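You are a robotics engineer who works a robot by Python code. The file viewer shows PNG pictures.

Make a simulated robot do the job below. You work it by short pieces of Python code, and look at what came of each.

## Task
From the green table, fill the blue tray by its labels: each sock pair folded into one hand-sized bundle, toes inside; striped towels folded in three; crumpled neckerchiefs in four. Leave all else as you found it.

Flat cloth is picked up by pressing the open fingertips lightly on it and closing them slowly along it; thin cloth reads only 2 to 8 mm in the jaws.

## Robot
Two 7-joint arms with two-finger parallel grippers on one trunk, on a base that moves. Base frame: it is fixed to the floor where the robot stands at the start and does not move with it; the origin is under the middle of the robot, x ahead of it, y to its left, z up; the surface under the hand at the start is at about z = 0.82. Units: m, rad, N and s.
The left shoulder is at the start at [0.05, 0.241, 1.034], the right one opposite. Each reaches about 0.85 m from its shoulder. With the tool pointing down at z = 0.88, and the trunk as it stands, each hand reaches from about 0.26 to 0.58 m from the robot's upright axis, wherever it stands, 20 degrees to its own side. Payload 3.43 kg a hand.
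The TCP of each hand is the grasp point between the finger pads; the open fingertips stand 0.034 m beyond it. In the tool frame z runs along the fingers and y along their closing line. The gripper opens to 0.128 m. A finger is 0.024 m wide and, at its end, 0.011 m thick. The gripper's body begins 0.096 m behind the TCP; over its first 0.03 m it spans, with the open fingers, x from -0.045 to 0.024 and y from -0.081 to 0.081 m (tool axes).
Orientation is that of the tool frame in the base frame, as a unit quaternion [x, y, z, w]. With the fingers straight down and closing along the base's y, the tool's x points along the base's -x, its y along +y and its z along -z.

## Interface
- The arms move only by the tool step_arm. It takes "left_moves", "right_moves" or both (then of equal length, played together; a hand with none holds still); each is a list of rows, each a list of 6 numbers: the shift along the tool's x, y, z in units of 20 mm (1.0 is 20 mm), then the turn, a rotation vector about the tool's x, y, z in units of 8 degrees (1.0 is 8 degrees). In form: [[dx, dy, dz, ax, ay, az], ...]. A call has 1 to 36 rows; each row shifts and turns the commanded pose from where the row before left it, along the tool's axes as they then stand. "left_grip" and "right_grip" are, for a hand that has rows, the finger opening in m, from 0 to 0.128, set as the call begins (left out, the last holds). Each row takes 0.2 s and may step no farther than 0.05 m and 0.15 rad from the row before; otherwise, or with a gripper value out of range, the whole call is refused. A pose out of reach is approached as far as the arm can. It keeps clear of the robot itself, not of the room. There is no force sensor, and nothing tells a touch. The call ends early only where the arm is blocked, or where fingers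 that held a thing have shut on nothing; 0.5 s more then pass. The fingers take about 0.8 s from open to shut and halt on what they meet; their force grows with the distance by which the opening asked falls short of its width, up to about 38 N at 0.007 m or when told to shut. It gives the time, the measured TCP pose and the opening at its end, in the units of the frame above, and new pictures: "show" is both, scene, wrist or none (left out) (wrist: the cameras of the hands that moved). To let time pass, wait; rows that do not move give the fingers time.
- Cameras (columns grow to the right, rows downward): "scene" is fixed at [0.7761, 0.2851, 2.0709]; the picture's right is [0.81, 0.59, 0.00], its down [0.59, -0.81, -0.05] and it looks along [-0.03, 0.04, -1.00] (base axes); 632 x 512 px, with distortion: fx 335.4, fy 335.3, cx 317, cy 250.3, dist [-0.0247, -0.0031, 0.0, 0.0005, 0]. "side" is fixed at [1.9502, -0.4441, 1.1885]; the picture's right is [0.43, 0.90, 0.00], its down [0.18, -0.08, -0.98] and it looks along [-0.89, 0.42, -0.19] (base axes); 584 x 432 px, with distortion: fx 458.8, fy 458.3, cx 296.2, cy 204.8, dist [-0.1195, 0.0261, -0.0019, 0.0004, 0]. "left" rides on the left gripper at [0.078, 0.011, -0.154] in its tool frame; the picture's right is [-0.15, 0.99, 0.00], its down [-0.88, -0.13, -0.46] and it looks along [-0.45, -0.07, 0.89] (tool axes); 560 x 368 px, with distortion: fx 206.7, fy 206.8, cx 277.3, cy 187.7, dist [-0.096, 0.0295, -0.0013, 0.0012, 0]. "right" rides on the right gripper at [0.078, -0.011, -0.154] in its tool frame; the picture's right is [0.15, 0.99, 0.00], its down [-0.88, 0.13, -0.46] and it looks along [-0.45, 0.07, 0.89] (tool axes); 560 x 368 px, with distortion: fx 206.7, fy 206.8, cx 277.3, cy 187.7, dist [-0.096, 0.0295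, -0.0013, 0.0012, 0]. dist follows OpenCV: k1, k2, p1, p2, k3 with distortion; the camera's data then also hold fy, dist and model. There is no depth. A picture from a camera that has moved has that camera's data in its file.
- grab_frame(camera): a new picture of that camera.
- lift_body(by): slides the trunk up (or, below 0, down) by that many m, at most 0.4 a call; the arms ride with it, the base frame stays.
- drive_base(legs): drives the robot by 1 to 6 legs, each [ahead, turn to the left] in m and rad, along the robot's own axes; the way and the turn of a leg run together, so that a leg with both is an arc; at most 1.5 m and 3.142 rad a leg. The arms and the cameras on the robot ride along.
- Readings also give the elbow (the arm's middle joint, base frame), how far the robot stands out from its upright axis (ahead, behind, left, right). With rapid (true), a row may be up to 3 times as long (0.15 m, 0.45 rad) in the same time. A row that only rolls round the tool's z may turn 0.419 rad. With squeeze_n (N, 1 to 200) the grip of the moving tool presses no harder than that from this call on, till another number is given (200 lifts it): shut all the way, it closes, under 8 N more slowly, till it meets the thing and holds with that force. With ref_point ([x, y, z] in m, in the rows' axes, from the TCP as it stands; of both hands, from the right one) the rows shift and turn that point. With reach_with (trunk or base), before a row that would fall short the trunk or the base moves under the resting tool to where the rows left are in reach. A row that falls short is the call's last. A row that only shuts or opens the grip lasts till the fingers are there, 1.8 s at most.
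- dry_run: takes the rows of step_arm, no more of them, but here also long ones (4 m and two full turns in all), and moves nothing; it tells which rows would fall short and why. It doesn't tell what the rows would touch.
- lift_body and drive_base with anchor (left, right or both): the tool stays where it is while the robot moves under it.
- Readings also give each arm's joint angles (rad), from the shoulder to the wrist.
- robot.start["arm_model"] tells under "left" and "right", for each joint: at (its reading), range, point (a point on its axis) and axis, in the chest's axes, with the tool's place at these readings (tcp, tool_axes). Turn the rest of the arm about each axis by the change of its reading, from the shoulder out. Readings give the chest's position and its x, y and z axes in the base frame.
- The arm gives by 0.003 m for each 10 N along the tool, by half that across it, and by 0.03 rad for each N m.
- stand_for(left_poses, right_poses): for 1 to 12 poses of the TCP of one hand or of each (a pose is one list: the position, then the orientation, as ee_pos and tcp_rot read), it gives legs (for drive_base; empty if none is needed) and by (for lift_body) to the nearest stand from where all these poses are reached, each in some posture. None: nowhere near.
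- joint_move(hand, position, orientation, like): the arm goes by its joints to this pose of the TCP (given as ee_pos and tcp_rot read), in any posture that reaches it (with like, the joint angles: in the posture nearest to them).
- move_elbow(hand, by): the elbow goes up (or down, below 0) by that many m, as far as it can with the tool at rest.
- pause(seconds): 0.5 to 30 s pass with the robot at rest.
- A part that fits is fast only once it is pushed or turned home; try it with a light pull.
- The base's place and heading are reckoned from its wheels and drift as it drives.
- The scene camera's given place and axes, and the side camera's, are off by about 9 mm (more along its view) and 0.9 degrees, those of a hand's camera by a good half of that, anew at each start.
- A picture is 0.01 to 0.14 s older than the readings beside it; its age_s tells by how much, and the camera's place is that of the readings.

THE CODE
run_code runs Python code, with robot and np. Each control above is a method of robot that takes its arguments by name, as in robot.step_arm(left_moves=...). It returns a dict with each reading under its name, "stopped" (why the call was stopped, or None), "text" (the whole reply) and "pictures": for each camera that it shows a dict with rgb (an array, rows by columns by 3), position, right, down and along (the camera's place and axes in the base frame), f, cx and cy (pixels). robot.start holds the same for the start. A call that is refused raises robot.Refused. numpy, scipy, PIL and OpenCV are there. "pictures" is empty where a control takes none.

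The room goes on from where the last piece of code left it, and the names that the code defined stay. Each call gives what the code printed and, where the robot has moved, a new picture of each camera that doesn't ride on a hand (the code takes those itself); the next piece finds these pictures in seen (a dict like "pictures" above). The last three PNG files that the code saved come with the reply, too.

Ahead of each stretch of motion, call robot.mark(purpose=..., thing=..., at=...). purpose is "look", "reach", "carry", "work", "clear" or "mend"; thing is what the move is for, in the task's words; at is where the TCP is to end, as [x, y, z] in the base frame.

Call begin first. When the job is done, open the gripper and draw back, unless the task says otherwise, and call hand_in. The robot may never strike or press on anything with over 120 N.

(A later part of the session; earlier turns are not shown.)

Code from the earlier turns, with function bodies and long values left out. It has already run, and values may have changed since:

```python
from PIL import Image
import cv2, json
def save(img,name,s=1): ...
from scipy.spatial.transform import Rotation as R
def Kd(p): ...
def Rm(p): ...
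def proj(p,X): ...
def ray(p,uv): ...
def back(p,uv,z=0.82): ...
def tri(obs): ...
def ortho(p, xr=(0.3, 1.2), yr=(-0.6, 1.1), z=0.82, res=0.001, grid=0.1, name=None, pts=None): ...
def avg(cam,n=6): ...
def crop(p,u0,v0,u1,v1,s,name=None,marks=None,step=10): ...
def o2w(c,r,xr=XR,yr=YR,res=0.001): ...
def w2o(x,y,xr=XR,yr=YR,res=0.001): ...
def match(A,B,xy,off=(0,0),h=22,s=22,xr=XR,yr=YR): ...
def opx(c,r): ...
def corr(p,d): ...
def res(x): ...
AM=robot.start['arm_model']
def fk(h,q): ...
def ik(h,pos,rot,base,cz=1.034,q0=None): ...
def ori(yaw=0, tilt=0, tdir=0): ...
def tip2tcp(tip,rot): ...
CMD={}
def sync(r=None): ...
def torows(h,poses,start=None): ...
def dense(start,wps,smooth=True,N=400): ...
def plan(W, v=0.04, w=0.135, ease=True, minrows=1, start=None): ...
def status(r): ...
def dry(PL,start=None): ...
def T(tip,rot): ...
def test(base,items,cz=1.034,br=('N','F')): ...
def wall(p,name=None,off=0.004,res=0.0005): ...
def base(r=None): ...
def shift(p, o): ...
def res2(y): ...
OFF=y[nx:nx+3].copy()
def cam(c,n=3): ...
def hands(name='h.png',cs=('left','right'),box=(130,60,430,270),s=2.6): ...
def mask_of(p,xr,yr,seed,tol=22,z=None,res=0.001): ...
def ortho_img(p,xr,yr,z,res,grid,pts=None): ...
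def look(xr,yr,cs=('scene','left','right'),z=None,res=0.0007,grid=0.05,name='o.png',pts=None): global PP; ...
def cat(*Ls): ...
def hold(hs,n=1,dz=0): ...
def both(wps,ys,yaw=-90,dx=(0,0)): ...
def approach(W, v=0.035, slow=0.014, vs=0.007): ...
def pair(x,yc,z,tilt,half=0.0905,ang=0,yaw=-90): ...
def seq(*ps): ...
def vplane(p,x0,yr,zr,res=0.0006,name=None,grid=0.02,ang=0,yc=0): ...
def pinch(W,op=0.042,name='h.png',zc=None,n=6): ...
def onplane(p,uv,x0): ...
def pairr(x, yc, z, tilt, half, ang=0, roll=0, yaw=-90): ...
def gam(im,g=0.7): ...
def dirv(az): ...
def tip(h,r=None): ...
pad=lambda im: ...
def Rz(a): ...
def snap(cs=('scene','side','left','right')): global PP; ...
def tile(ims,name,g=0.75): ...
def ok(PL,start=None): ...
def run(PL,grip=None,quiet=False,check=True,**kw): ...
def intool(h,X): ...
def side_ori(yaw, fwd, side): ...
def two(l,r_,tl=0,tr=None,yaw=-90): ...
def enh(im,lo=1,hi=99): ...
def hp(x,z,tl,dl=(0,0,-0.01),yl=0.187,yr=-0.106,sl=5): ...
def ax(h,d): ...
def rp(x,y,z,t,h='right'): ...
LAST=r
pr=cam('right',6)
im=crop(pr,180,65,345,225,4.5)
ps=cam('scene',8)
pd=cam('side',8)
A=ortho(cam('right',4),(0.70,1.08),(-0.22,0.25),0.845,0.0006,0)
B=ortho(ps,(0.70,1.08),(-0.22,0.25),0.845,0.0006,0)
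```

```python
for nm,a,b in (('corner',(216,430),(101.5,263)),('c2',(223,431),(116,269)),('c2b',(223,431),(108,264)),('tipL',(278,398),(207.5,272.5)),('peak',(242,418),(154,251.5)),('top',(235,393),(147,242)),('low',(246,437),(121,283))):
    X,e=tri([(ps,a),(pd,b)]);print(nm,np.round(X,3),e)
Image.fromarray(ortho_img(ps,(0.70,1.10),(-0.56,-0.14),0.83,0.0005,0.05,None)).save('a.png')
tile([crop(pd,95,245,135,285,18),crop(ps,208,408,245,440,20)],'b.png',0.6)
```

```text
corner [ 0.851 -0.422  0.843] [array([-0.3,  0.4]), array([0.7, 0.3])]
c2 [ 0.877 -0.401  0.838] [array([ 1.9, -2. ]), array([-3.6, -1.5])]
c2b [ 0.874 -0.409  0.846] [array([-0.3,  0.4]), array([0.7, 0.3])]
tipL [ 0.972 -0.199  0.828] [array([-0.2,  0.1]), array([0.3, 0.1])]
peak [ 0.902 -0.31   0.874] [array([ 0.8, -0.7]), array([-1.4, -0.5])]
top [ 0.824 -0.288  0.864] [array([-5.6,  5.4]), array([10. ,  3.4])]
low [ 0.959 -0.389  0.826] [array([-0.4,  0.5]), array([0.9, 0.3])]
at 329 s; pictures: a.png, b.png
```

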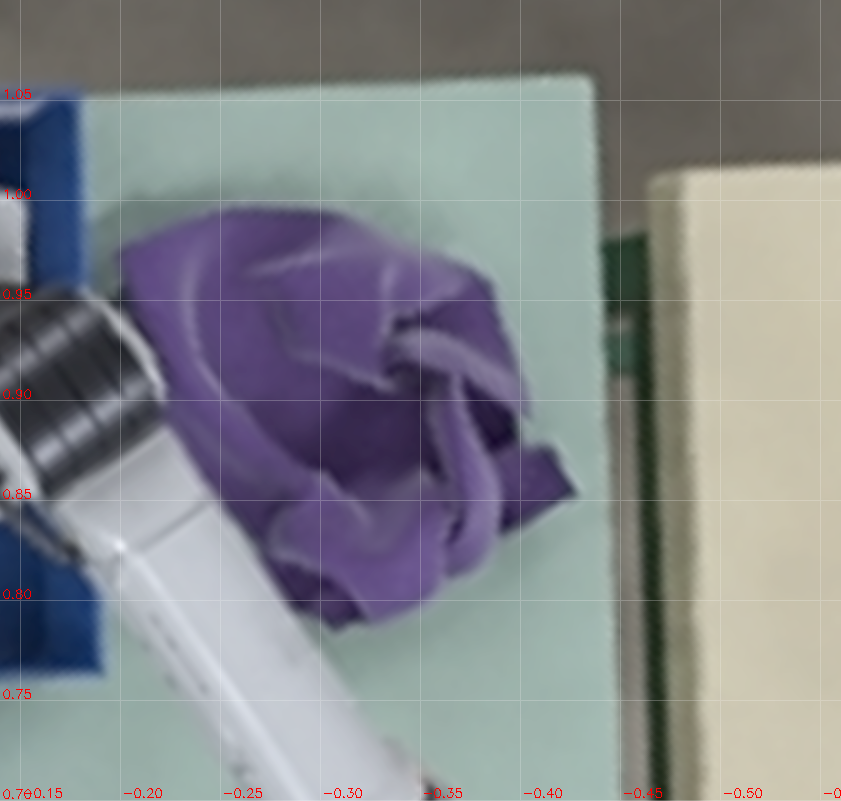

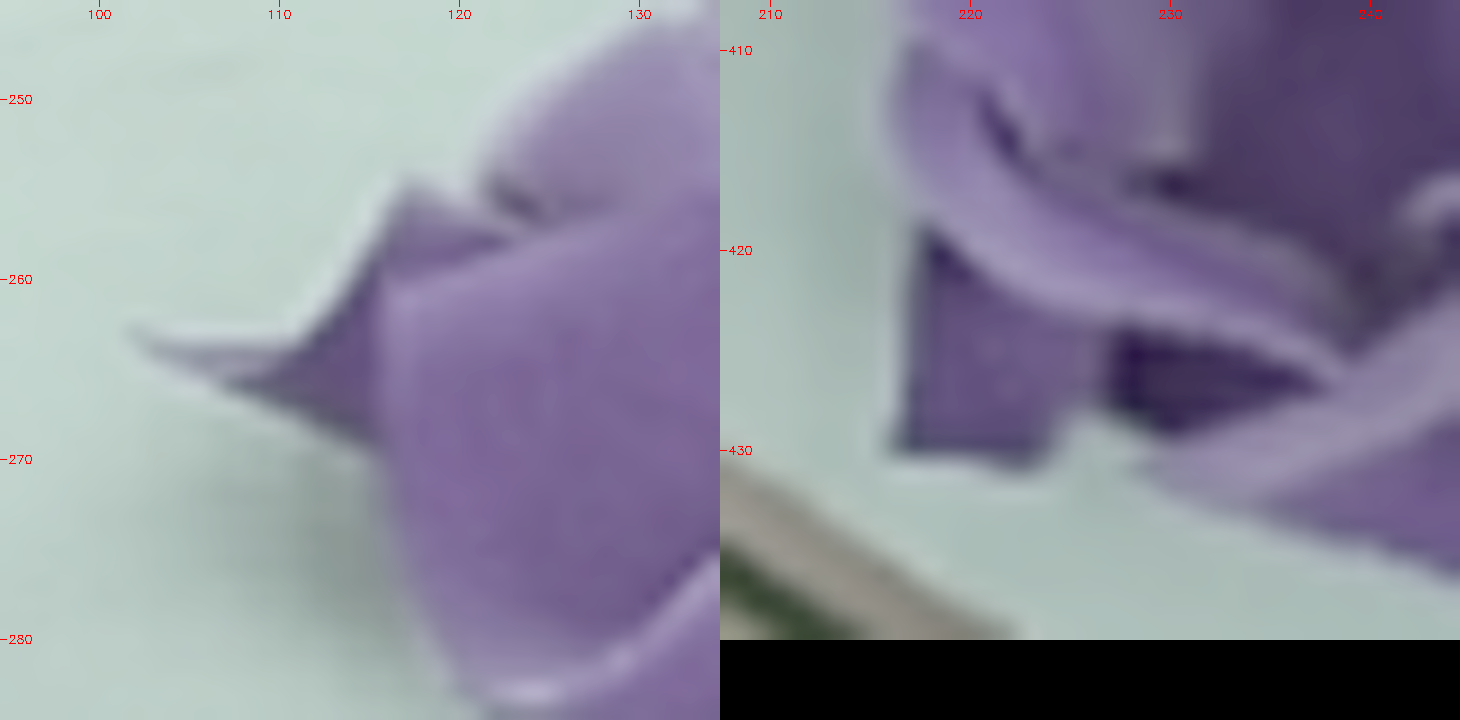

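```python
def reoff(h,xr,yr,z,mask=None,free=False):
    # fit the base's drift by matching a hand camera to the scene camera on the plane z
    global OFF
    ph=cam(h,4);ps=cam('scene',4);res=0.001;b=np.array(base()[:2])
    xs=np.arange(xr[0],xr[1],res);ys=np.arange(yr[0],yr[1],res);X,Y=np.meshgrid(xs,ys,indexing='ij');P=np.c_[X.ravel(),Y.ravel()]
    def samp(p,Q):
        uv=proj(p,np.c_[Q,np.full(len(Q),z)]).reshape(X.shape+(2,)).astype(np.float32)
        im=cv2.remap(p['rgb'].astype(np.float32),uv[...,0],uv[...,1],cv2.INTER_LINEAR)
        im=cv2.GaussianBlur(im,(0,0),2);im=im/(im.sum(2,keepdims=True)+30)
        return (im-im.mean((0,1)))/im.std()
    A=samp(ph,P)
    def cost(o):
        c,s=np.cos(o[2]),np.sin(o[2]);Q=(P-b)@np.array([[c,s],[-s,c]])+b+o[:2]
        B=samp(ps,Q);return 1-(A*B).sum()/np.sqrt((A*A).sum()*(B*B).sum())
    from scipy.optimize import minimize
    if free:
        best=min(([dx,dy,0] for dx in np.arange(-.03,.031,.01) for dy in np.arange(-.03,.031,.01)),key=lambda o:cost(np.array(o)))
        s=minimize(lambda o:cost(np.array([o[0],o[1],o[2]])),best,method='Nelder-Mead',options=dict(initial_simplex=np.array(best)+np.r_[[[0,0,0]],np.diag([.004,.004,.006])],xatol=1e-4,fatol=1e-5));o=s.x
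    else:
        ds=np.arange(-0.04,0.0401,0.001);cs=[cost(np.array([0,0,d])) for d in ds];o=np.array([0,0,ds[int(np.argmin(cs))]])
    print('drift',np.round(o,4),'cost',round(cost(o),3),'was',round(cost(np.zeros(3)),3))
    return o
def apply_off(o):
    global OFF
    b=np.array(base()[:2]);c0=np.array([0.5,0.2]);rot=lambda a:np.array([[np.cos(a),-np.sin(a)],[np.sin(a),np.cos(a)]])
    q=rot(o[2])@(c0-b)+b+o[:2]
    t=rot(OFF[2])@(q-c0)+OFF[:2]
    OFF=np.array([t[0],t[1],OFF[2]+o[2]]);print('OFF',np.round(OFF,4))
o=reoff('right',(0.79,0.90),(-0.125,0.04),0.84)
print(np.round(back(cam('scene',3),[(216,430)],0.843),3))
```

```text
drift [0.    0.    0.019] cost 0.161 was 0.205
[[ 0.852 -0.42   0.843]]
at 329 s; pictures: none, as the robot has not moved
```

```python
apply_off(np.array([0,0,0.017]))
ps=cam('scene',4);pd=cam('side',4)
Cp,e=tri([(ps,(216,430)),(pd,(101.5,263))]);print(np.round(Cp,4))
rG=ori(-52,55,38)
g=Cp+0.011*dirv(38)+0.011*dirv(128);g[2]=0.849
print(np.round(g,4))
pre=g-rG.apply([0,0,0.06])+[0,0,0.005]
robot.mark(purpose='reach',thing='purple neckerchief',at=[float(v) for v in tip2tcp(g,rG)])
W={'right':[T((0.90,-0.12,0.96),ori(-80,18,8)),T((0.83,-0.33,0.96),ori(-62,38,28)),T(pre,rG)]}
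r=run(plan(W,v=0.04),grip={'right':0.04})
PP={c:cam(c,4) for c in ('scene','side','right')}
tile([crop(PP['right'],220,60,400,230,5,marks=proj(PP['right'],[Cp])),crop(PP['side'],60,215,170,300,7)],'a.png',0.6)
```

```text
OFF [-0.006   0.0074  0.0202]
[ 0.8435 -0.4339  0.8435]
[ 0.8453 -0.4185  0.849 ]
left tip [0.2983 0.4941 0.9595] err mm [ 0.   0.1 -0.1] deg 0.0 w 0.0138 q [2.31, 1.04, -1.84, 1.89, 2.07, -1.63, -0.74] el [-0.036, 0.537, 1.147]
right tip [ 0.8069 -0.4488  0.8889] err mm [ 0.2 -0.1  0.4] deg 0.3 w 0.04 q [2.41, 2.14, -1.31, 1.0, -1.61, 1.71, -2.69] el [0.437, -0.388, 0.927]
t 332.4 base [0.1445, 0.0407, 0.7] chest [0.1471, 0.0384, 1.0344] stopped None
at 332 s; pictures: scene, side, a.png
```

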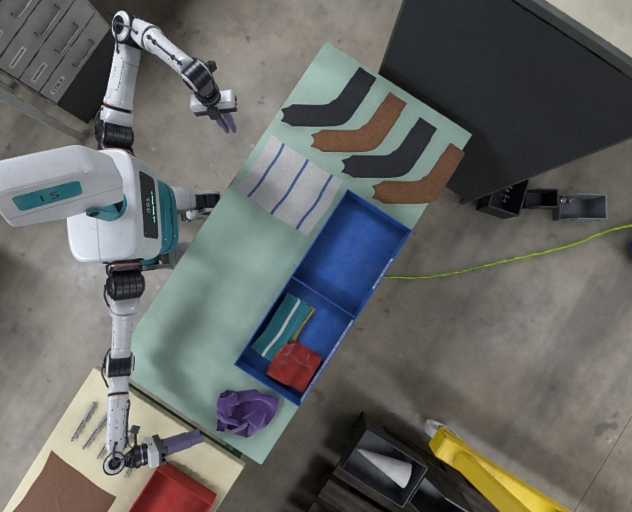

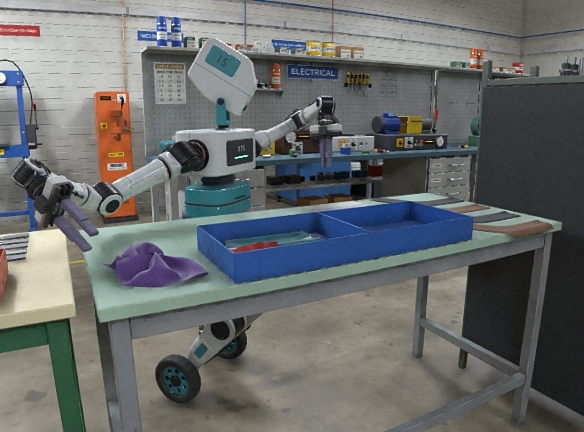

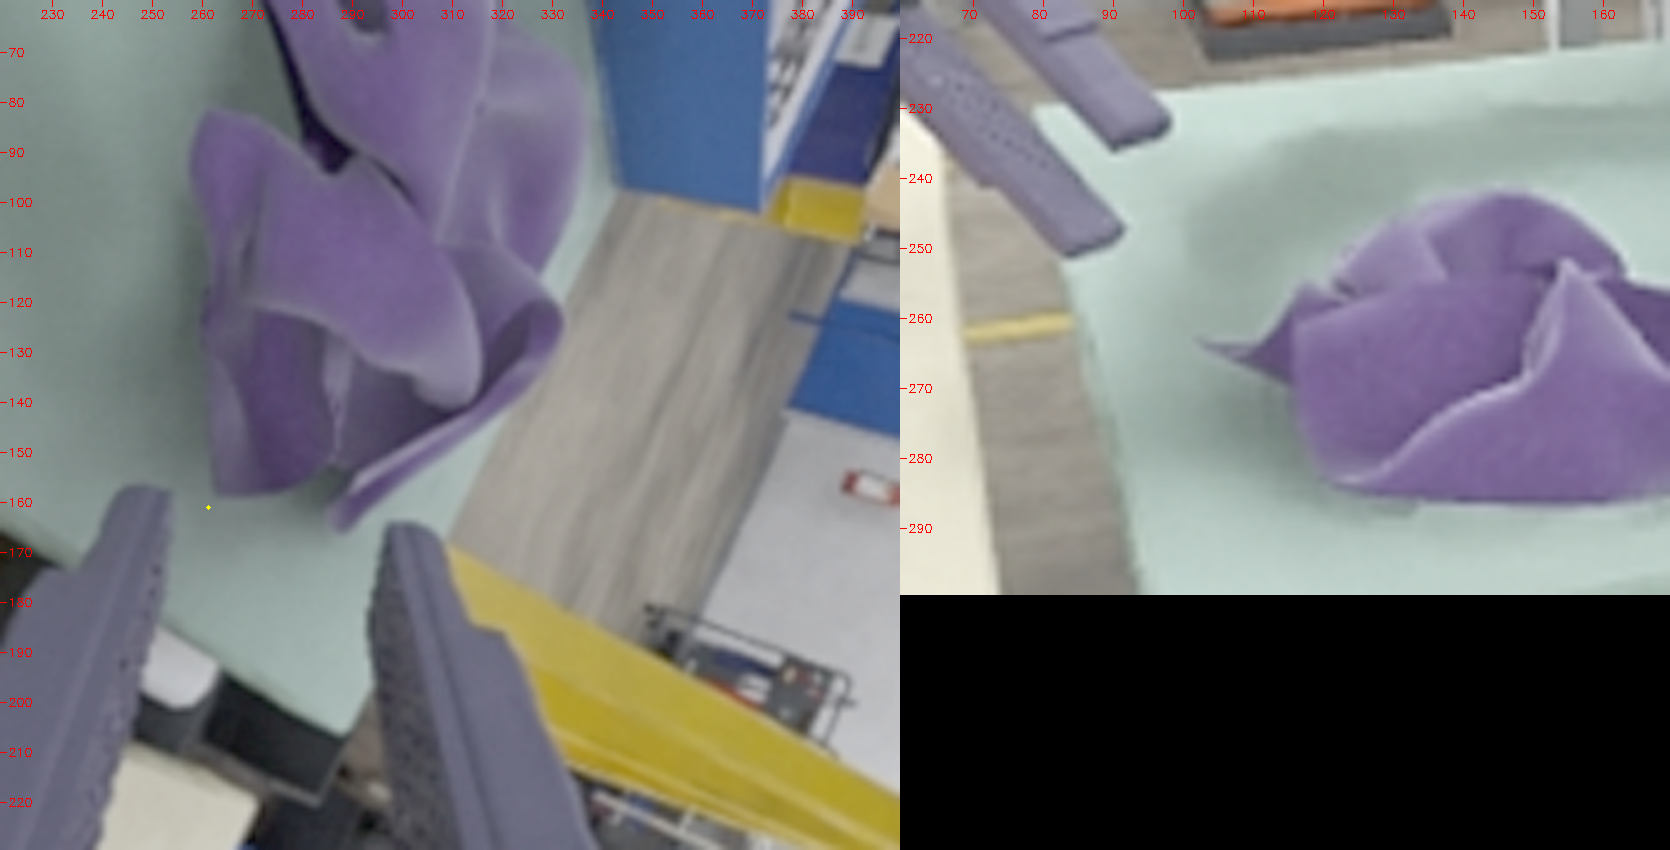

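```python
pr,ps,pd=PP['right'],PP['scene'],PP['side']
Cp,e=tri([(ps,(216,430)),(pd,(101.5,263)),(pr,(262,158.5))]);print(np.round(Cp,4),e)
rG=ori(-56,55,34)
g=Cp+0.012*dirv(34)+0.009*dirv(124);g[2]=0.849
q,e=ik('right',*T(g,rG),base(),q0=LAST['right_joint angles']);print(np.round(q,2),e,fk('right',q)[2][2]+1.034)
mid=g-0.03*dirv(34)+[0,0,0.006]
r=run(plan({'right':[T(mid,rG),T(g,rG)]},v=0.013))
PP={c:cam(c,4) for c in ('scene','side','right')}
tile([crop(PP['right'],225,110,345,220,7),crop(PP['side'],75,225,145,295,11)],'a.png',0.6)
```

```text
[ 0.8429 -0.4328  0.8436] [array([-0.3,  0.1]), array([1.1, 0.1]), array([-0.4,  1.5])]
[ 2.54  2.2  -1.54  1.12 -1.63  1.52 -2.59] 3.346347188950154e-05 0.8977549320801446
left tip [0.2984 0.4941 0.9596] err mm [0.1 0.1 0. ] deg 0.0 w 0.0138 q [2.31, 1.04, -1.85, 1.89, 2.07, -1.63, -0.74] el [-0.036, 0.537, 1.147]
right tip [ 0.8484 -0.4184  0.8491] err mm [0.6 0.3 0.1] deg 0.2 w 0.04 q [2.55, 2.2, -1.54, 1.12, -1.64, 1.52, -2.59] el [0.439, -0.374, 0.897]
t 334.1 base [0.1445, 0.0406, 0.7] chest [0.1471, 0.0384, 1.0346] stopped None
at 334 s; pictures: scene, side, a.png
```

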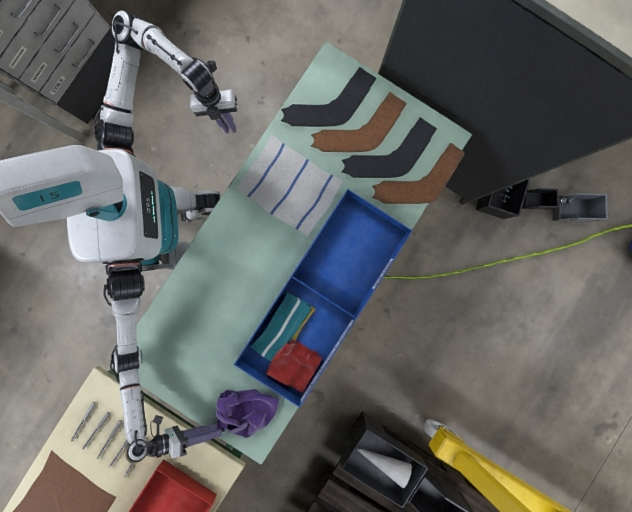

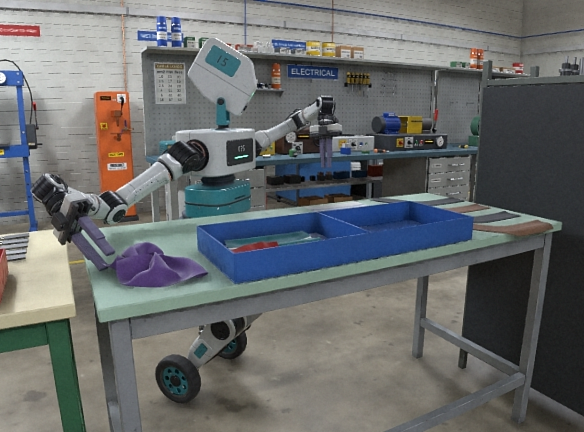

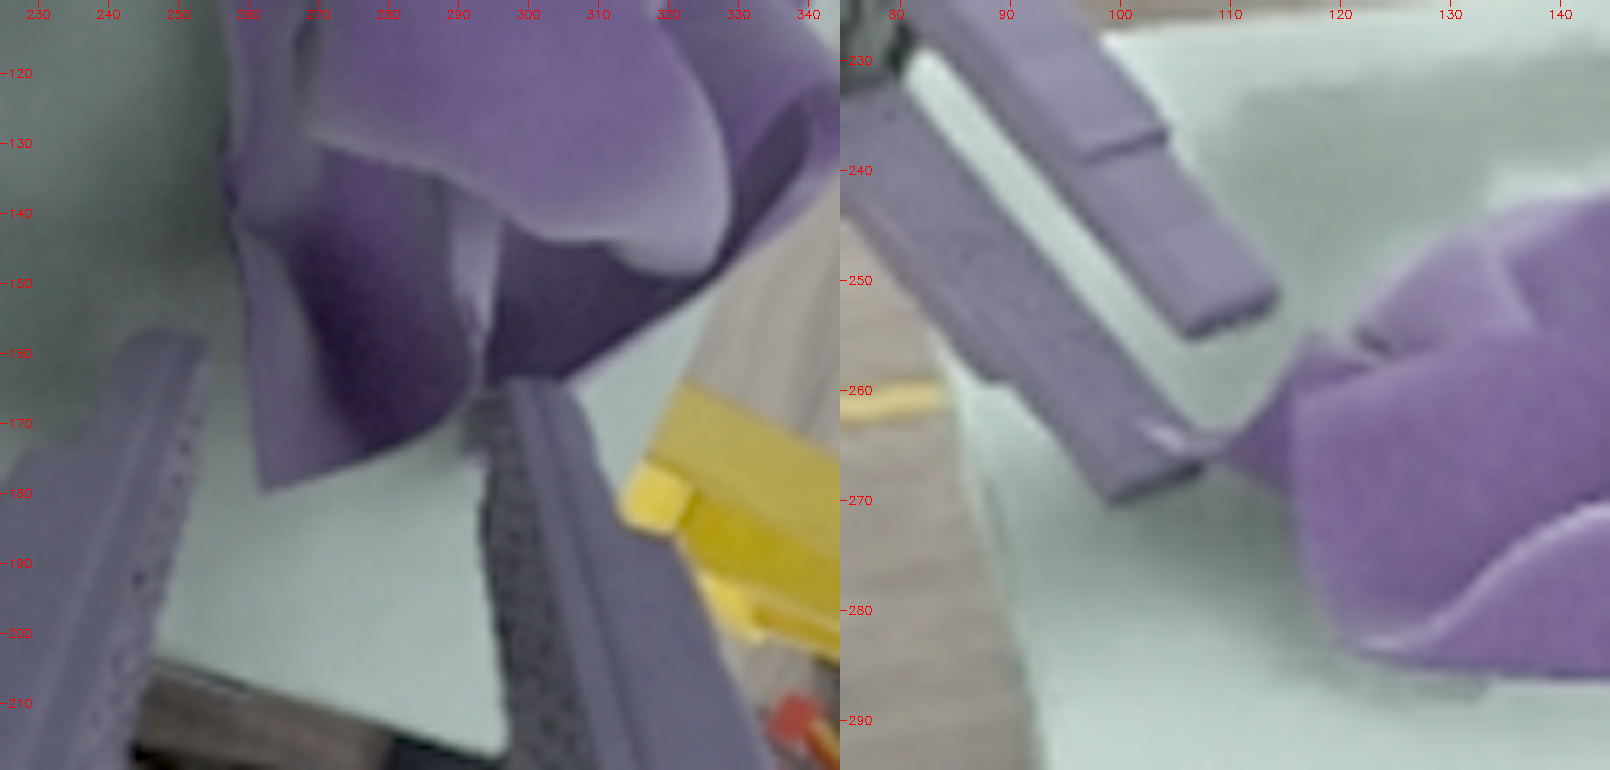

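```python
g2=g+0.011*dirv(34)
r=run(plan({'right':[T(g2,rG)]},v=0.008),quiet=True)
r=run(hold(['right'],3),grip={'right':0},squeeze_n=30)
im0=crop(cam('right',4),225,110,345,220,6)
assert r['right_width']>0.0005
robot.mark(purpose='carry',thing='purple neckerchief',at=[0.62,-0.2,1.24])
W={'right':[T(g2+[-0.003,0.005,0.05],ori(-56,52,34)),T((0.83,-0.36,1.04),ori(-58,42,28)),T((0.75,-0.31,1.17),ori(-60,30,20)),T((0.66,-0.24,1.22),ori(-55,22,25))]}
r=run(plan(W,v=0.03))
PP={c:cam(c,2) for c in ('scene','side','right')}
tile([im0,crop(PP['right'],180,60,360,230,4)],'a.png',0.6)
```

```text
left tip [0.2984 0.494  0.9596] err mm [0.1 0.  0. ] deg 0.0 w 0.0138 q [2.31, 1.04, -1.84, 1.89, 2.07, -1.63, -0.74] el [-0.036, 0.537, 1.147]
right tip [ 0.8573 -0.4122  0.8491] err mm [0.4 0.4 0.1] deg 0.2 w 0.0015 q [2.58, 2.19, -1.57, 1.12, -1.66, 1.52, -2.58] el [0.446, -0.371, 0.896]
t 336.9 base [0.1445, 0.0406, 0.7] chest [0.1471, 0.0383, 1.0343] stopped None
left tip [0.2984 0.494  0.9597] err mm [0.1 0.  0.1] deg 0.0 w 0.0138 q [2.31, 1.04, -1.85, 1.89, 2.07, -1.63, -0.74] el [-0.036, 0.537, 1.147]
right tip [ 0.6601 -0.2399  1.2205] err mm [0.  0.1 0.5] deg 0.2 w 0.0015 q [0.59, 2.44, -0.0, 1.24, -0.89, 2.01, -1.78] el [0.381, -0.341, 1.242]
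t 341.2 base [0.1445, 0.0407, 0.7] chest [0.1471, 0.0383, 1.0341] stopped None
at 345 s; pictures: scene, side, a.png
```

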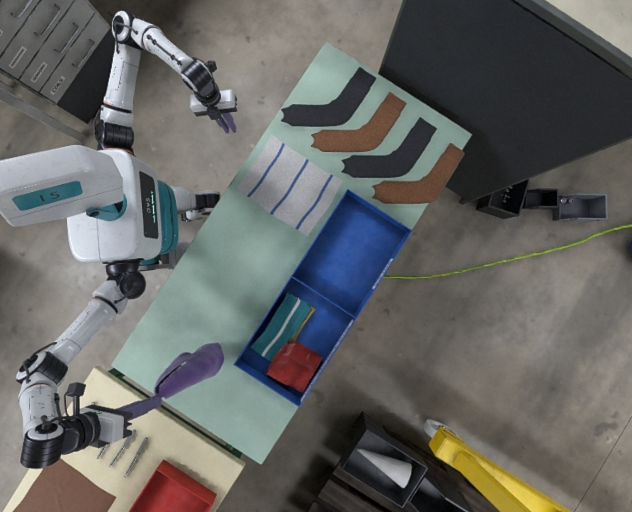

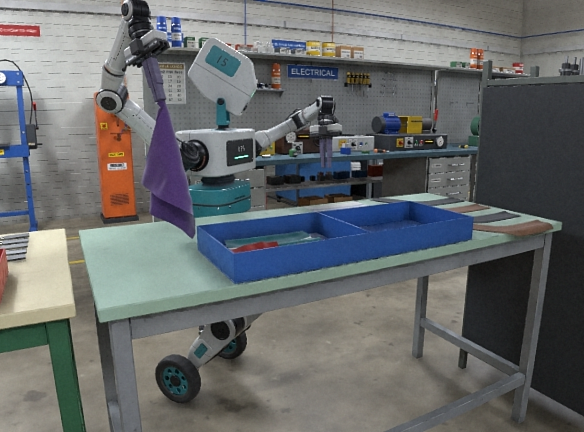

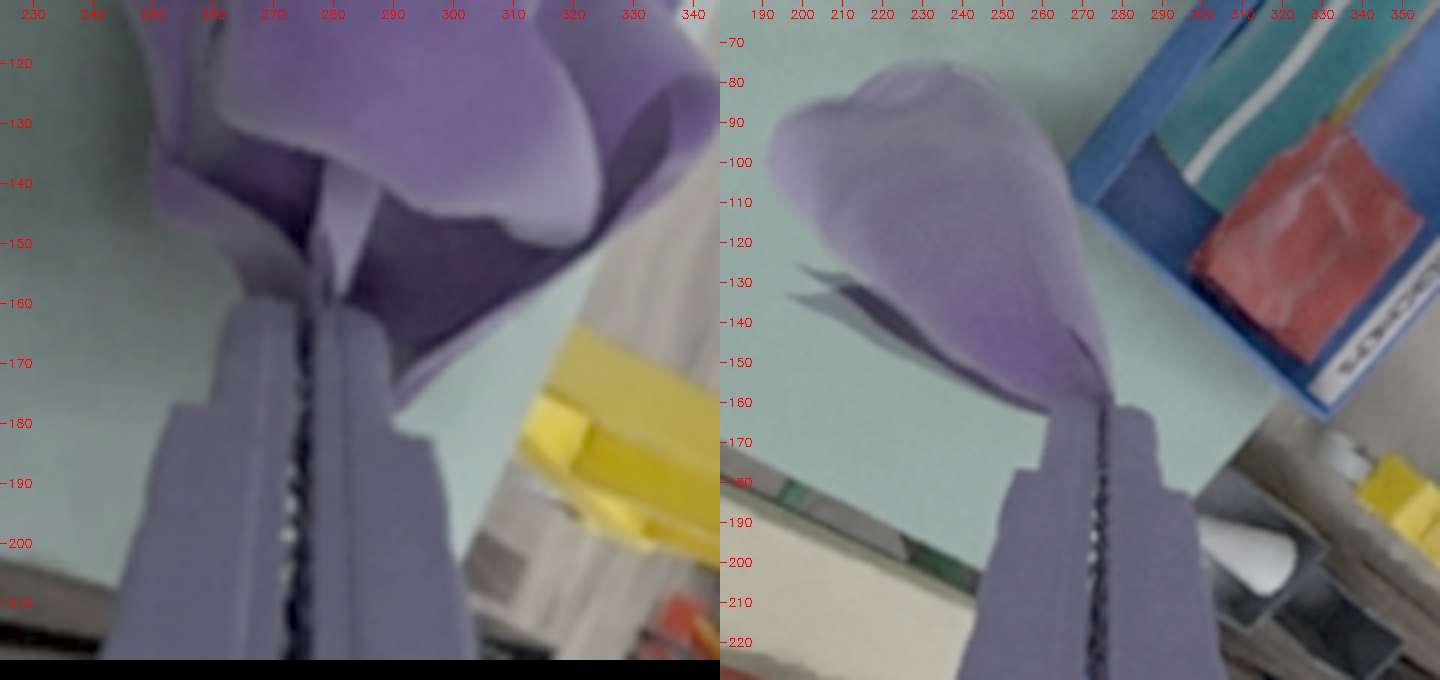

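```python
robot.mark(purpose='carry',thing='purple neckerchief',at=[float(v) for v in CMD['right'][0]])
r=robot.drive_base(legs=[[0,-0.66]],anchor='right');LAST=r
sync();status(r)
for tl,td in ((18,-40),(18,-10),(20,0),(22,-30)):
  for tp in ((0.56,-0.06,1.22),(0.55,-0.1,1.22)):
    q,e=ik('right',*T(tp,ori(-160,tl,td)),base(),q0=[2.69,0.48,-1.82,1.4,-0.86,1.87,0.5]);print(tl,td,tp,np.round(q,2),round(e,4))
PP={c:cam(c,2) for c in ('scene','side','right','left')}
tile([crop(PP['right'],180,60,330,190,5),crop(PP['side'],125,90,215,250,5)],'a.png',0.6)
```

```text
left tip [0.5429 0.3101 0.9595] err mm [0. 0. 0.] deg 0.0 w 0.0138 q [2.3, 1.04, -1.83, 1.89, 2.07, -1.64, -0.74] el [0.304, 0.546, 1.146]
right tip [ 0.6634 -0.2346  1.2201] err mm [0. 0. 0.] deg 0.0 w 0.0015 q [-0.61, 2.56, 1.38, 0.85, -1.13, 1.96, -1.77] el [0.374, -0.346, 1.254]
t 351.5 base [0.149, 0.0453, 0.055] chest [0.1471, 0.0384, 1.0342] stopped None
18 -40 (0.56, -0.06, 1.22) [ 2.85  0.03 -2.25  0.94 -0.61  1.98  0.3 ] 0.0003
18 -40 (0.55, -0.1, 1.22) [ 2.89  0.17 -2.21  1.08 -0.68  1.98  0.32] 0.0002
18 -10 (0.56, -0.06, 1.22) [ 2.73  0.26 -1.84  1.11 -0.87  1.97  0.54] 0.0
18 -10 (0.55, -0.1, 1.22) [ 2.77  0.38 -1.86  1.21 -0.87  1.98  0.52] 0.0
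20 0 (0.56, -0.06, 1.22) [ 2.74  0.32 -1.82  1.18 -0.87  1.9   0.57] 0.0
20 0 (0.55, -0.1, 1.22) [ 2.77  0.44 -1.83  1.27 -0.88  1.93  0.55] 0.0
22 -30 (0.56, -0.06, 1.22) [ 2.79  0.16 -1.96  1.08 -0.85  1.98  0.48] 0.0001
22 -30 (0.55, -0.1, 1.22) [ 2.83  0.28 -1.98  1.2  -0.86  1.98  0.46] 0.0001
at 352 s; pictures: scene, side, a.png
```

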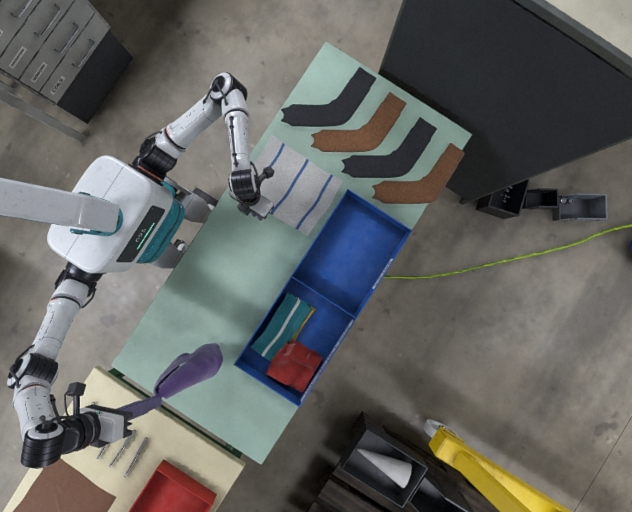

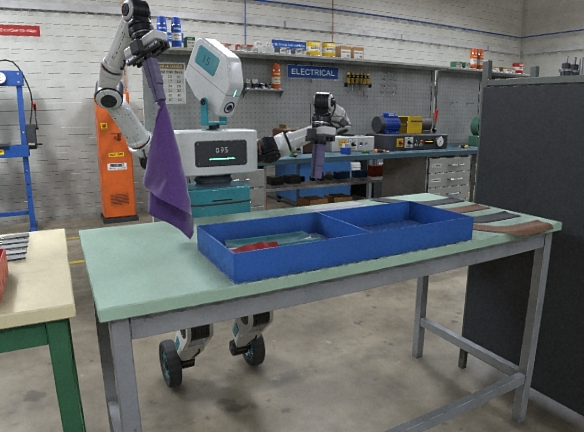

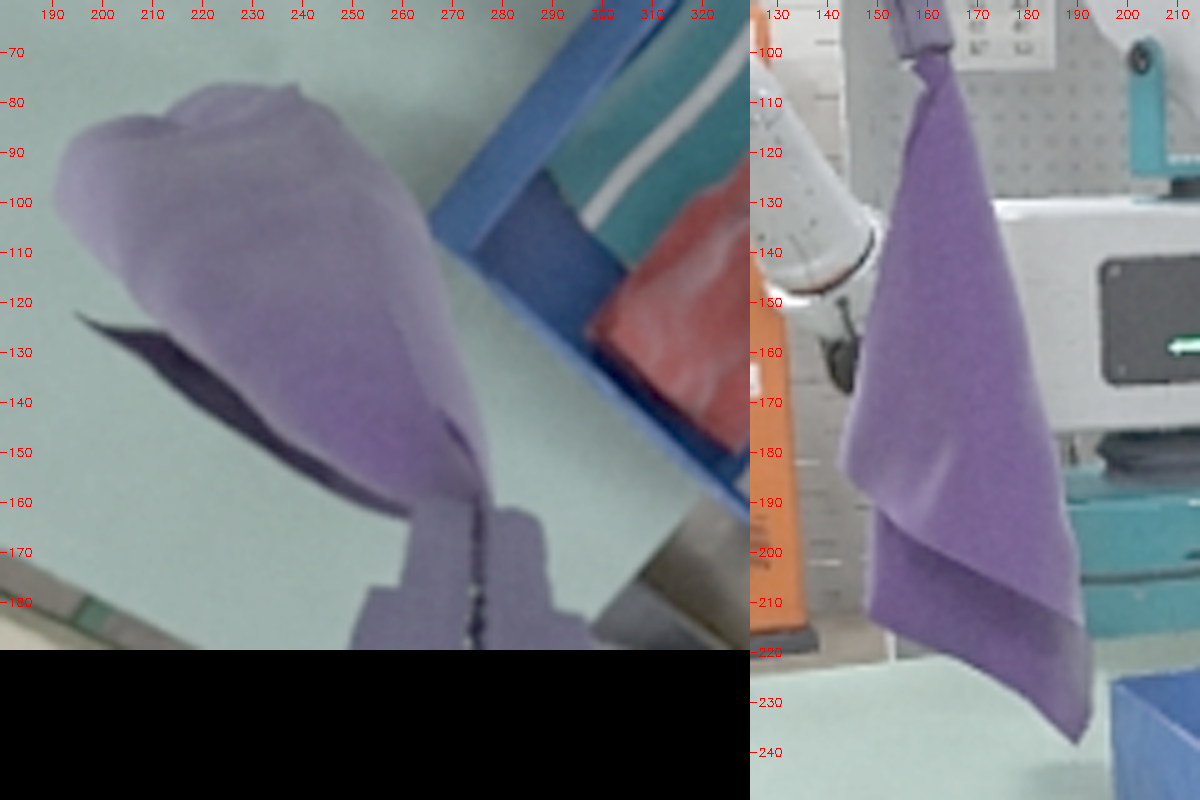

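```python
def fkw(h,q,b=None):
    b=b or base();p,M,el=fk(h,q);Rb=R.from_euler('z',b[2]).as_matrix();o=np.array([b[0],b[1],1.034])
    return Rb@(p+M@[0,0,0.034])+o,Rb@M,Rb@el+o
q0=np.array(LAST['right_joint angles'])
tgt=T((0.55,-0.08,1.22),ori(-170,20,-10))
q1,e=ik('right',*tgt,base(),q0=[2.69,0.48,-1.82,1.4,-0.86,1.87,0.5]);print(np.round(q1,2),e)
for s in np.linspace(0,1,9):
    p,M,el=fkw('right',q0+(q1-q0)*s);print(round(s,2),np.round(p,3),np.round(M[:,2],2),np.round(el,2))
print(robot.dry_run(right_moves=torows('right',plan({'right':[tgt]})['right']))['text'])
pr=PP['right'];pd=PP['side'];ps=PP['scene']
tile([crop(ps,145,335,235,410,10)],'a.png',0.55)
print(tri([(pr,(194,122)),(pd,(149,212))]),tri([(pr,(194,122)),(pd,(142.5,183))]))
```

```text
[ 2.78  0.34 -1.86  1.22 -0.86  1.94  0.72] 2.1452621252408343e-05
0.0 [ 0.664 -0.235  1.22 ] [ 0.34  0.16 -0.93] [ 0.37 -0.35  1.25]
0.12 [ 0.583 -0.409  1.257] [ 0.51  0.14 -0.85] [ 0.27 -0.42  1.24]
0.25 [ 0.516 -0.52   1.201] [ 0.59  0.27 -0.76] [ 0.21 -0.48  1.17]
0.38 [ 0.52  -0.534  1.111] [ 0.58  0.51 -0.64] [ 0.21 -0.51  1.09]
0.5 [ 0.581 -0.457  1.065] [ 0.43  0.73 -0.53] [ 0.27 -0.5   1.03]
0.62 [ 0.63  -0.326  1.088] [ 0.19  0.82 -0.54] [ 0.36 -0.47  1.04]
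0.75 [ 0.626 -0.192  1.142] [ 0.03  0.7  -0.71] [ 0.41 -0.42  1.12]
0.88 [ 0.588 -0.102  1.183] [ 0.1   0.38 -0.92] [ 0.4  -0.35  1.22]
1.0 [ 0.55 -0.08  1.22] [ 0.34 -0.06 -0.94] [ 0.32 -0.28  1.31]
right hand would fall short: row 9, 10, 11, 12, 13, 15 (row 9: joint 2, 6 at its end (1 is at the shoulder); short by 0.014 m and 0.14 rad; another posture of the arm reaches the last pose; with reach_with the robot looks for a place from which the rows are in reach)
(array([ 0.63219877, -0.2939957 ,  0.91267982]), [array([ 3.2, -3. ]), array([-3.4, -0.4])]) (array([ 0.61659606, -0.29117361,  0.99201862]), [array([-1.6,  1.6]), array([1.4, 0.2])])
at 352 s; pictures: scene, side, a.png
```

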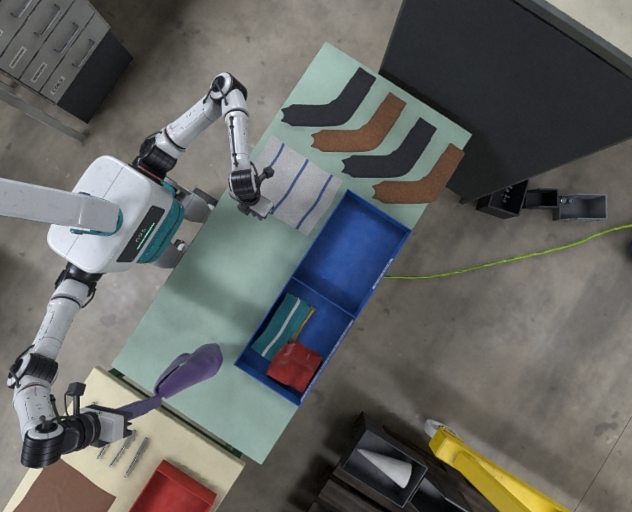

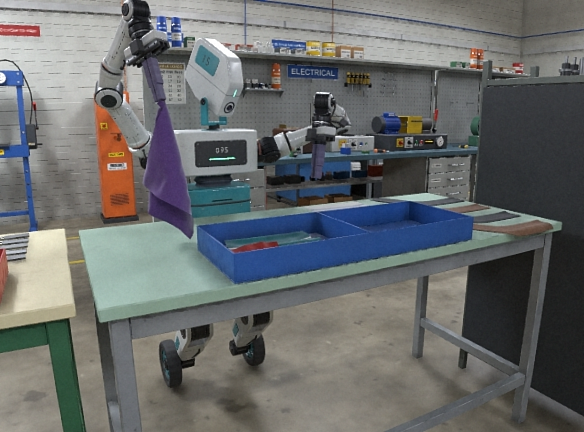

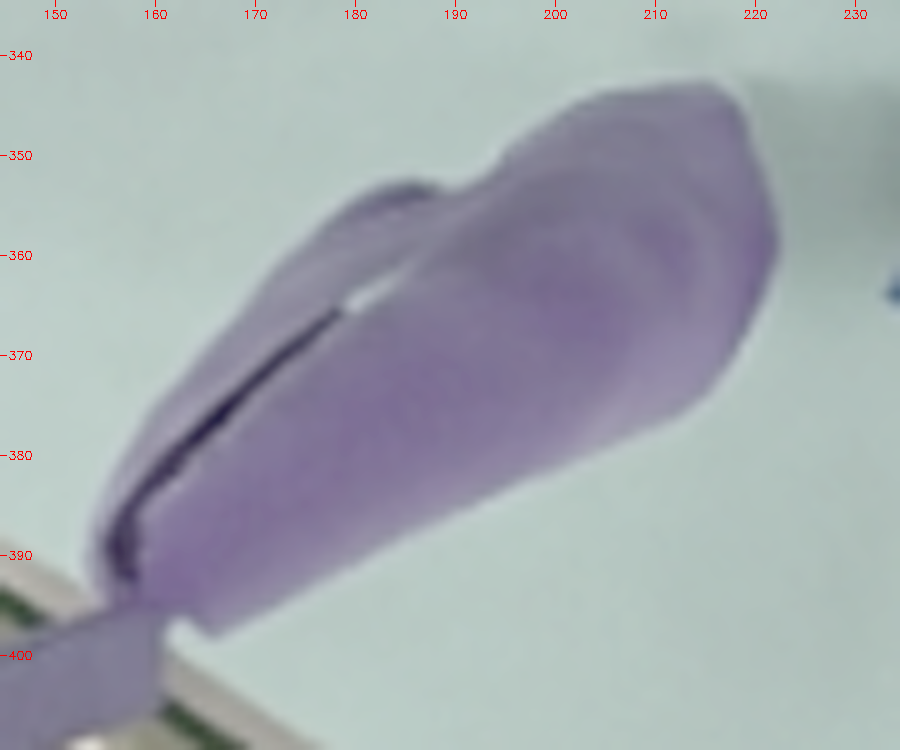

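```python
tgt=T((0.56,-0.06,1.235),ori(-180,22,-8))
q1,e=ik('right',*tgt,base(),q0=[2.69,0.48,-1.82,1.4,-0.86,1.87,0.5]);print(np.round(q1,2),e)
robot.mark(purpose='carry',thing='purple neckerchief',at=[float(v) for v in tgt[0]])
try:
    r=robot.joint_move(hand='right',position=[float(v) for v in tgt[0]],orientation=[float(v) for v in tgt[1].as_quat()],like=[float(v) for v in q1])
    LAST=r;sync();status(r)
except robot.Refused as ex: print('refused',ex)
```

```text
[ 2.79  0.26 -1.89  1.12 -0.86  1.92  0.87] 3.321182453818962e-05
refused it found no way there; nothing moved
at 352 s; pictures: scene, side
```

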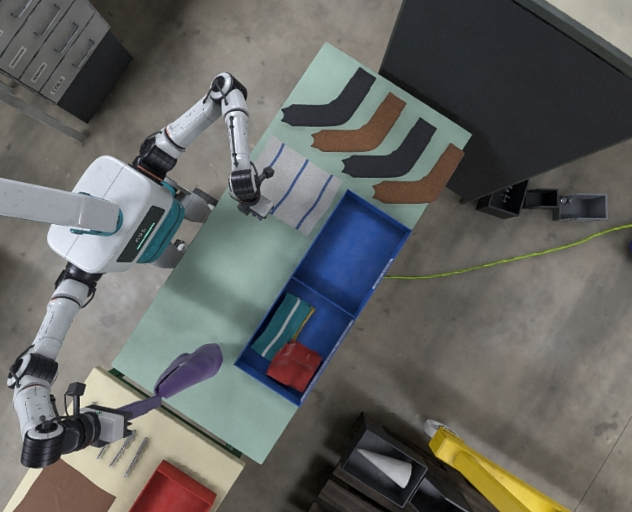

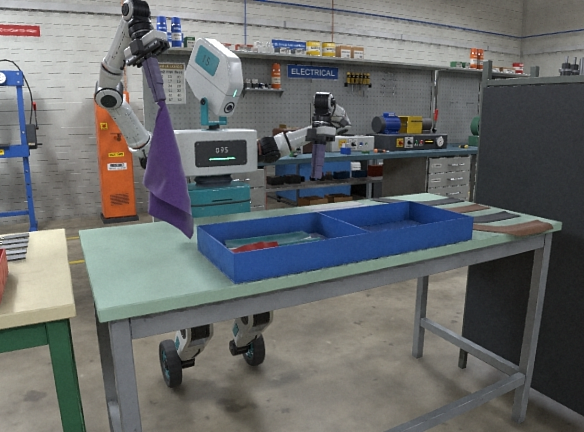

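```python
from scipy.optimize import minimize
rg=np.array(AM['right']['range'])
q0=np.array(LAST['right_joint angles'])
def segcost(qa,qb,n=9):
    ps=np.array([fkw('right',qa+(qb-qa)*s)[0] for s in np.linspace(0,1,n)])
    a,b=ps[0],ps[-1];d=b-a;t=np.clip((ps-a)@d/(d@d+1e-9),0,1);dev=np.linalg.norm(ps-a-t[:,None]*d,axis=1)
    c=100*np.sum(np.maximum(0,dev-0.12)**2)+300*np.sum(np.maximum(0,min(a[2],b[2])-0.03-ps[:,2])**2)
    c+=100*np.sum(np.maximum(0,-0.34-ps[:,1])**2+np.maximum(0,1.17-ps[:,2])**2+np.maximum(0,ps[:,0]-0.69)**2+np.maximum(0,0.48-ps[:,0])**2)
    return c+0.3*np.sum(np.linalg.norm(np.diff(ps,axis=0),axis=1)),ps
def cost(qm): return segcost(q0,qm)[0]+segcost(qm,q1)[0]+0.01*np.sum((qm-(q0+q1)/2)**2)
best=None
rng=np.random.default_rng(0)
for k in range(5):
    x0=np.clip((q0+q1)/2+rng.normal(0,0.5,7)*(k>0),rg[:,0]+.1,rg[:,1]-.1)
    s=minimize(cost,x0,method='L-BFGS-B',bounds=list(zip(rg[:,0]+.08,rg[:,1]-.08)),options=dict(maxiter=40))
    print(round(s.fun,3),np.round(s.x,2))
    if best is None or s.fun<best.fun: best=s
qm=best.x
for qa,qb in ((q0,qm),(qm,q1)):
    for s in np.linspace(0,1,6):
        p,M,el=fkw('right',qa+(qb-qa)*s);print(round(s,2),np.round(p,3),np.round(M[:,2],2),np.round(el,2))
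```

```text
0.161 [ 0.69  2.02 -0.37  1.89  0.13  0.8  -0.45]
0.186 [ 1.15  2.09 -0.41  2.01 -0.13  0.68 -0.45]
0.161 [ 0.66  2.01 -0.35  1.88  0.12  0.81 -0.46]
0.186 [ 1.15  2.09 -0.4   2.01 -0.13  0.68 -0.45]
0.161 [ 0.69  2.02 -0.37  1.89  0.13  0.8  -0.43]
0.0 [ 0.664 -0.235  1.22 ] [ 0.34  0.16 -0.93] [ 0.37 -0.35  1.25]
0.2 [ 0.648 -0.244  1.238] [ 0.46  0.23 -0.85] [ 0.31 -0.38  1.27]
0.4 [ 0.63  -0.252  1.233] [ 0.52  0.38 -0.76] [ 0.26 -0.41  1.26]
0.6 [ 0.615 -0.252  1.22 ] [ 0.56  0.58 -0.6 ] [ 0.21 -0.44  1.23]
0.8 [ 0.606 -0.244  1.209] [ 0.58  0.74 -0.35] [ 0.17 -0.47  1.19]
1.0 [ 0.605 -0.231  1.199] [ 0.59  0.81 -0.07] [ 0.16 -0.49  1.14]
0.0 [ 0.605 -0.231  1.199] [ 0.59  0.81 -0.07] [ 0.16 -0.49  1.14]
0.2 [ 0.596 -0.236  1.198] [0.39 0.92 0.06] [ 0.22 -0.51  1.06]
0.4 [ 0.595 -0.161  1.187] [ 0.09  0.99 -0.04] [ 0.32 -0.49  1.04]
0.6 [ 0.58  -0.069  1.175] [-0.11  0.9  -0.42] [ 0.4  -0.43  1.11]
0.8 [ 0.571 -0.03   1.172] [ 0.    0.53 -0.85] [ 0.4  -0.35  1.22]
1.0 [ 0.56  -0.06   1.235] [ 0.37 -0.05 -0.93] [ 0.32 -0.25  1.32]
at 352 s; pictures: none, as the robot has not moved
```

```python
def jm(h,q=None,pose=None,like=None):
    global LAST
    if pose is None:
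        p,M,_=fkw(h,q);pose=T(p,R.from_matrix(M));like=q
    r=robot.joint_move(hand=h,position=[float(v) for v in pose[0]],orientation=[float(v) for v in pose[1].as_quat()],like=[float(v) for v in like])
    LAST=r;sync();status(r);return r
r=jm('right',qm)
r=jm('right',pose=tgt,like=q1)
```

```text
Traceback (most recent call last):
  File "code136", line 7, in <module>
    r=jm('right',qm)
  File "code136", line 5, in jm
    r=robot.joint_move(hand=h,position=[float(v) for v in pose[0]],orientation=[float(v) for v in pose[1].as_quat()],like=[float(v) for v in like])
Refused: it found no way there; nothing moved
at 352 s; pictures: scene, side
```

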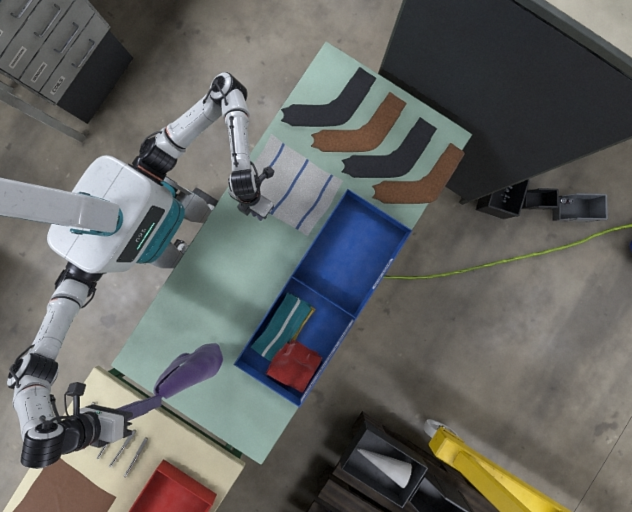

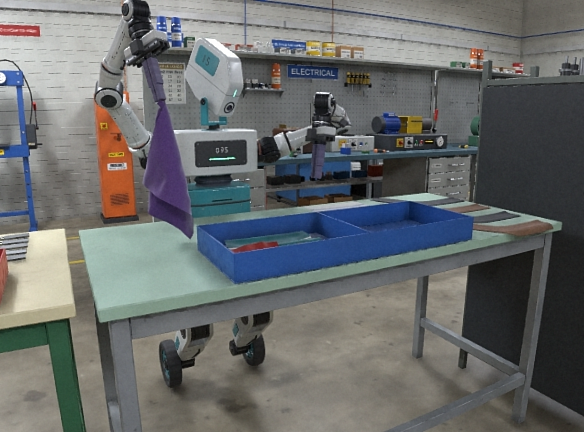

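```python
way=[]
for s in (0.33,0.66,1.0):
    p,M,_=fkw('right',q0+(qm-q0)*s);way.append(T(p,R.from_matrix(M)))
PL=plan({'right':way},v=0.03,w=0.135)
print(len(PL['right']));dry(PL)
r=run(PL)
```

```text
20
every row is in reach
left tip [0.5428 0.3099 0.9596] err mm [ 0.  -0.2  0.1] deg 0.1 w 0.0138 q [2.3, 1.04, -1.83, 1.89, 2.07, -1.64, -0.74] el [0.304, 0.546, 1.146]
right tip [ 0.6052 -0.2312  1.1997] err mm [ 0.  -0.2  0.4] deg 0.2 w 0.0015 q [-0.52, 1.48, 1.23, 1.88, -0.64, 0.94, 0.18] el [0.227, -0.51, 1.023]
t 356.5 base [0.149, 0.0453, 0.055] chest [0.1471, 0.0383, 1.0343] stopped None
at 357 s; pictures: scene, side
```

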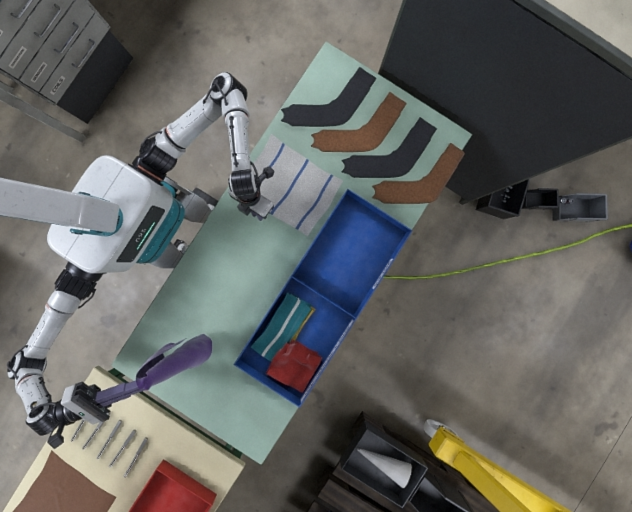

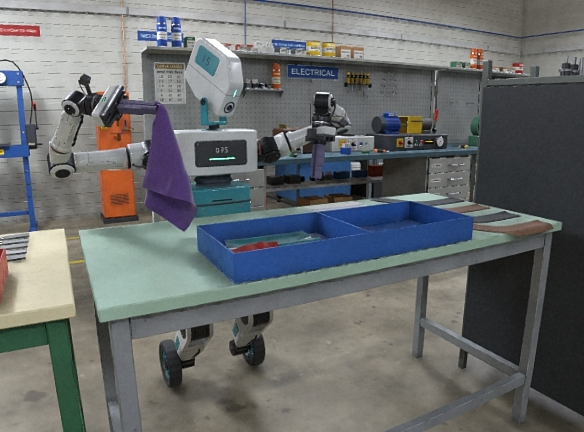

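```python
q0=np.array(LAST['right_joint angles'])
c,ps_=segcost(q0,q1,11);print(round(c,3));print(np.round(ps_,3))
qs=q0.copy();qs[0]=2.3;qs[2]=q0[2]-(2.3-q0[0])
print(np.round(segcost(q0,qs,5)[1],3));print(np.round(segcost(qs,q1,7)[1],3))
```

```text
0.562
[[ 0.605 -0.231  1.199]
 [ 0.609 -0.276  1.183]
 [ 0.618 -0.284  1.164]
 [ 0.629 -0.252  1.152]
 [ 0.634 -0.189  1.153]
 [ 0.623 -0.111  1.161]
 [ 0.598 -0.039  1.165]
 [ 0.574  0.01   1.16 ]
 [ 0.564  0.022  1.157]
 [ 0.567 -0.003  1.176]
 [ 0.56  -0.06   1.235]]
[[ 0.605 -0.231  1.199]
 [ 0.606 -0.208  1.2  ]
 [ 0.605 -0.182  1.202]
 [ 0.603 -0.164  1.202]
 [ 0.603 -0.163  1.203]]
[[ 0.603 -0.163  1.203]
 [ 0.607 -0.129  1.198]
 [ 0.608 -0.103  1.194]
 [ 0.604 -0.085  1.194]
 [ 0.596 -0.073  1.201]
 [ 0.582 -0.066  1.214]
 [ 0.56  -0.06   1.235]]
at 357 s; pictures: none, as the robot has not moved
```

```python
try:
    r=jm('right',pose=tgt,like=q1)
except robot.Refused as ex:
    print('direct refused',ex)
    r=jm('right',qs)
    r=run(plan({'right':[tgt]},v=0.035))
```

```text
direct refused it found no way there; nothing moved
Traceback (most recent call last):
  File "code139", line 5, in <module>
    r=jm('right',qs)
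  File "code136", line 5, in jm
    r=robot.joint_move(hand=h,position=[float(v) for v in pose[0]],orientation=[float(v) for v in pose[1].as_quat()],like=[float(v) for v in like])
Refused: it found no way there; nothing moved
at 359 s; pictures: scene, side
```

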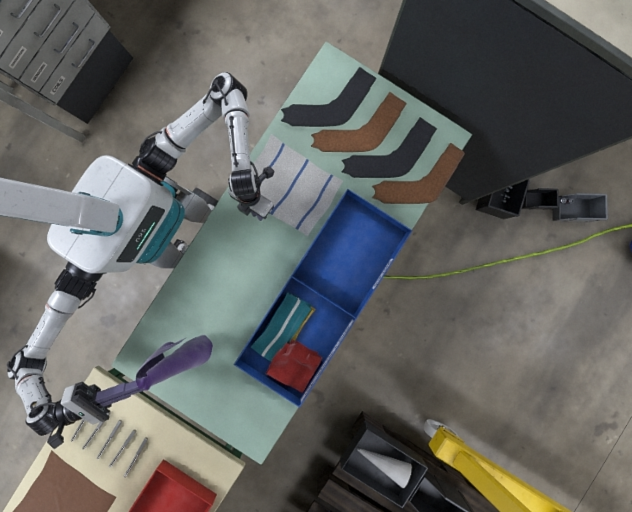

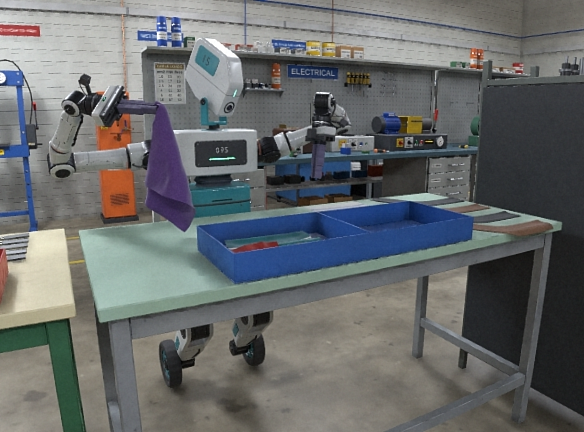

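```python
cur=CMD['right'];print(np.round(tip('right'),3),np.round(cur[1].apply([0,0,1]),2))
def trial(name,way,**k):
    PL=plan({'right':way},v=0.04,w=0.14)
    p=PL['right']
    if len(p)>36: p=[p[i] for i in np.linspace(0,len(p)-1,36).round().astype(int)]
    print(name,len(PL['right']),robot.dry_run(right_moves=torows('right',p))['text'])
    return PL
trial('direct',[tgt])
ro=cur[1]
for nm,tp in (('low-left',(0.60,-0.10,1.10)),('left',(0.60,-0.05,1.19)),('lower',(0.6,-0.12,1.02)),('fwd',(0.68,-0.12,1.12)),('lowfar',(0.62,0.0,1.08))):
    trial(nm,[T(tp,ro),tgt])
```

```text
[ 0.605 -0.231  1.2  ] [ 0.59  0.81 -0.07]
direct 11 every row is in reach
low-left 15 every row is in reach
left 16 every row is in reach
lower 17 every row is in reach
fwd 15 every row is in reach
lowfar 18 every row is in reach
at 359 s; pictures: scene, side
```

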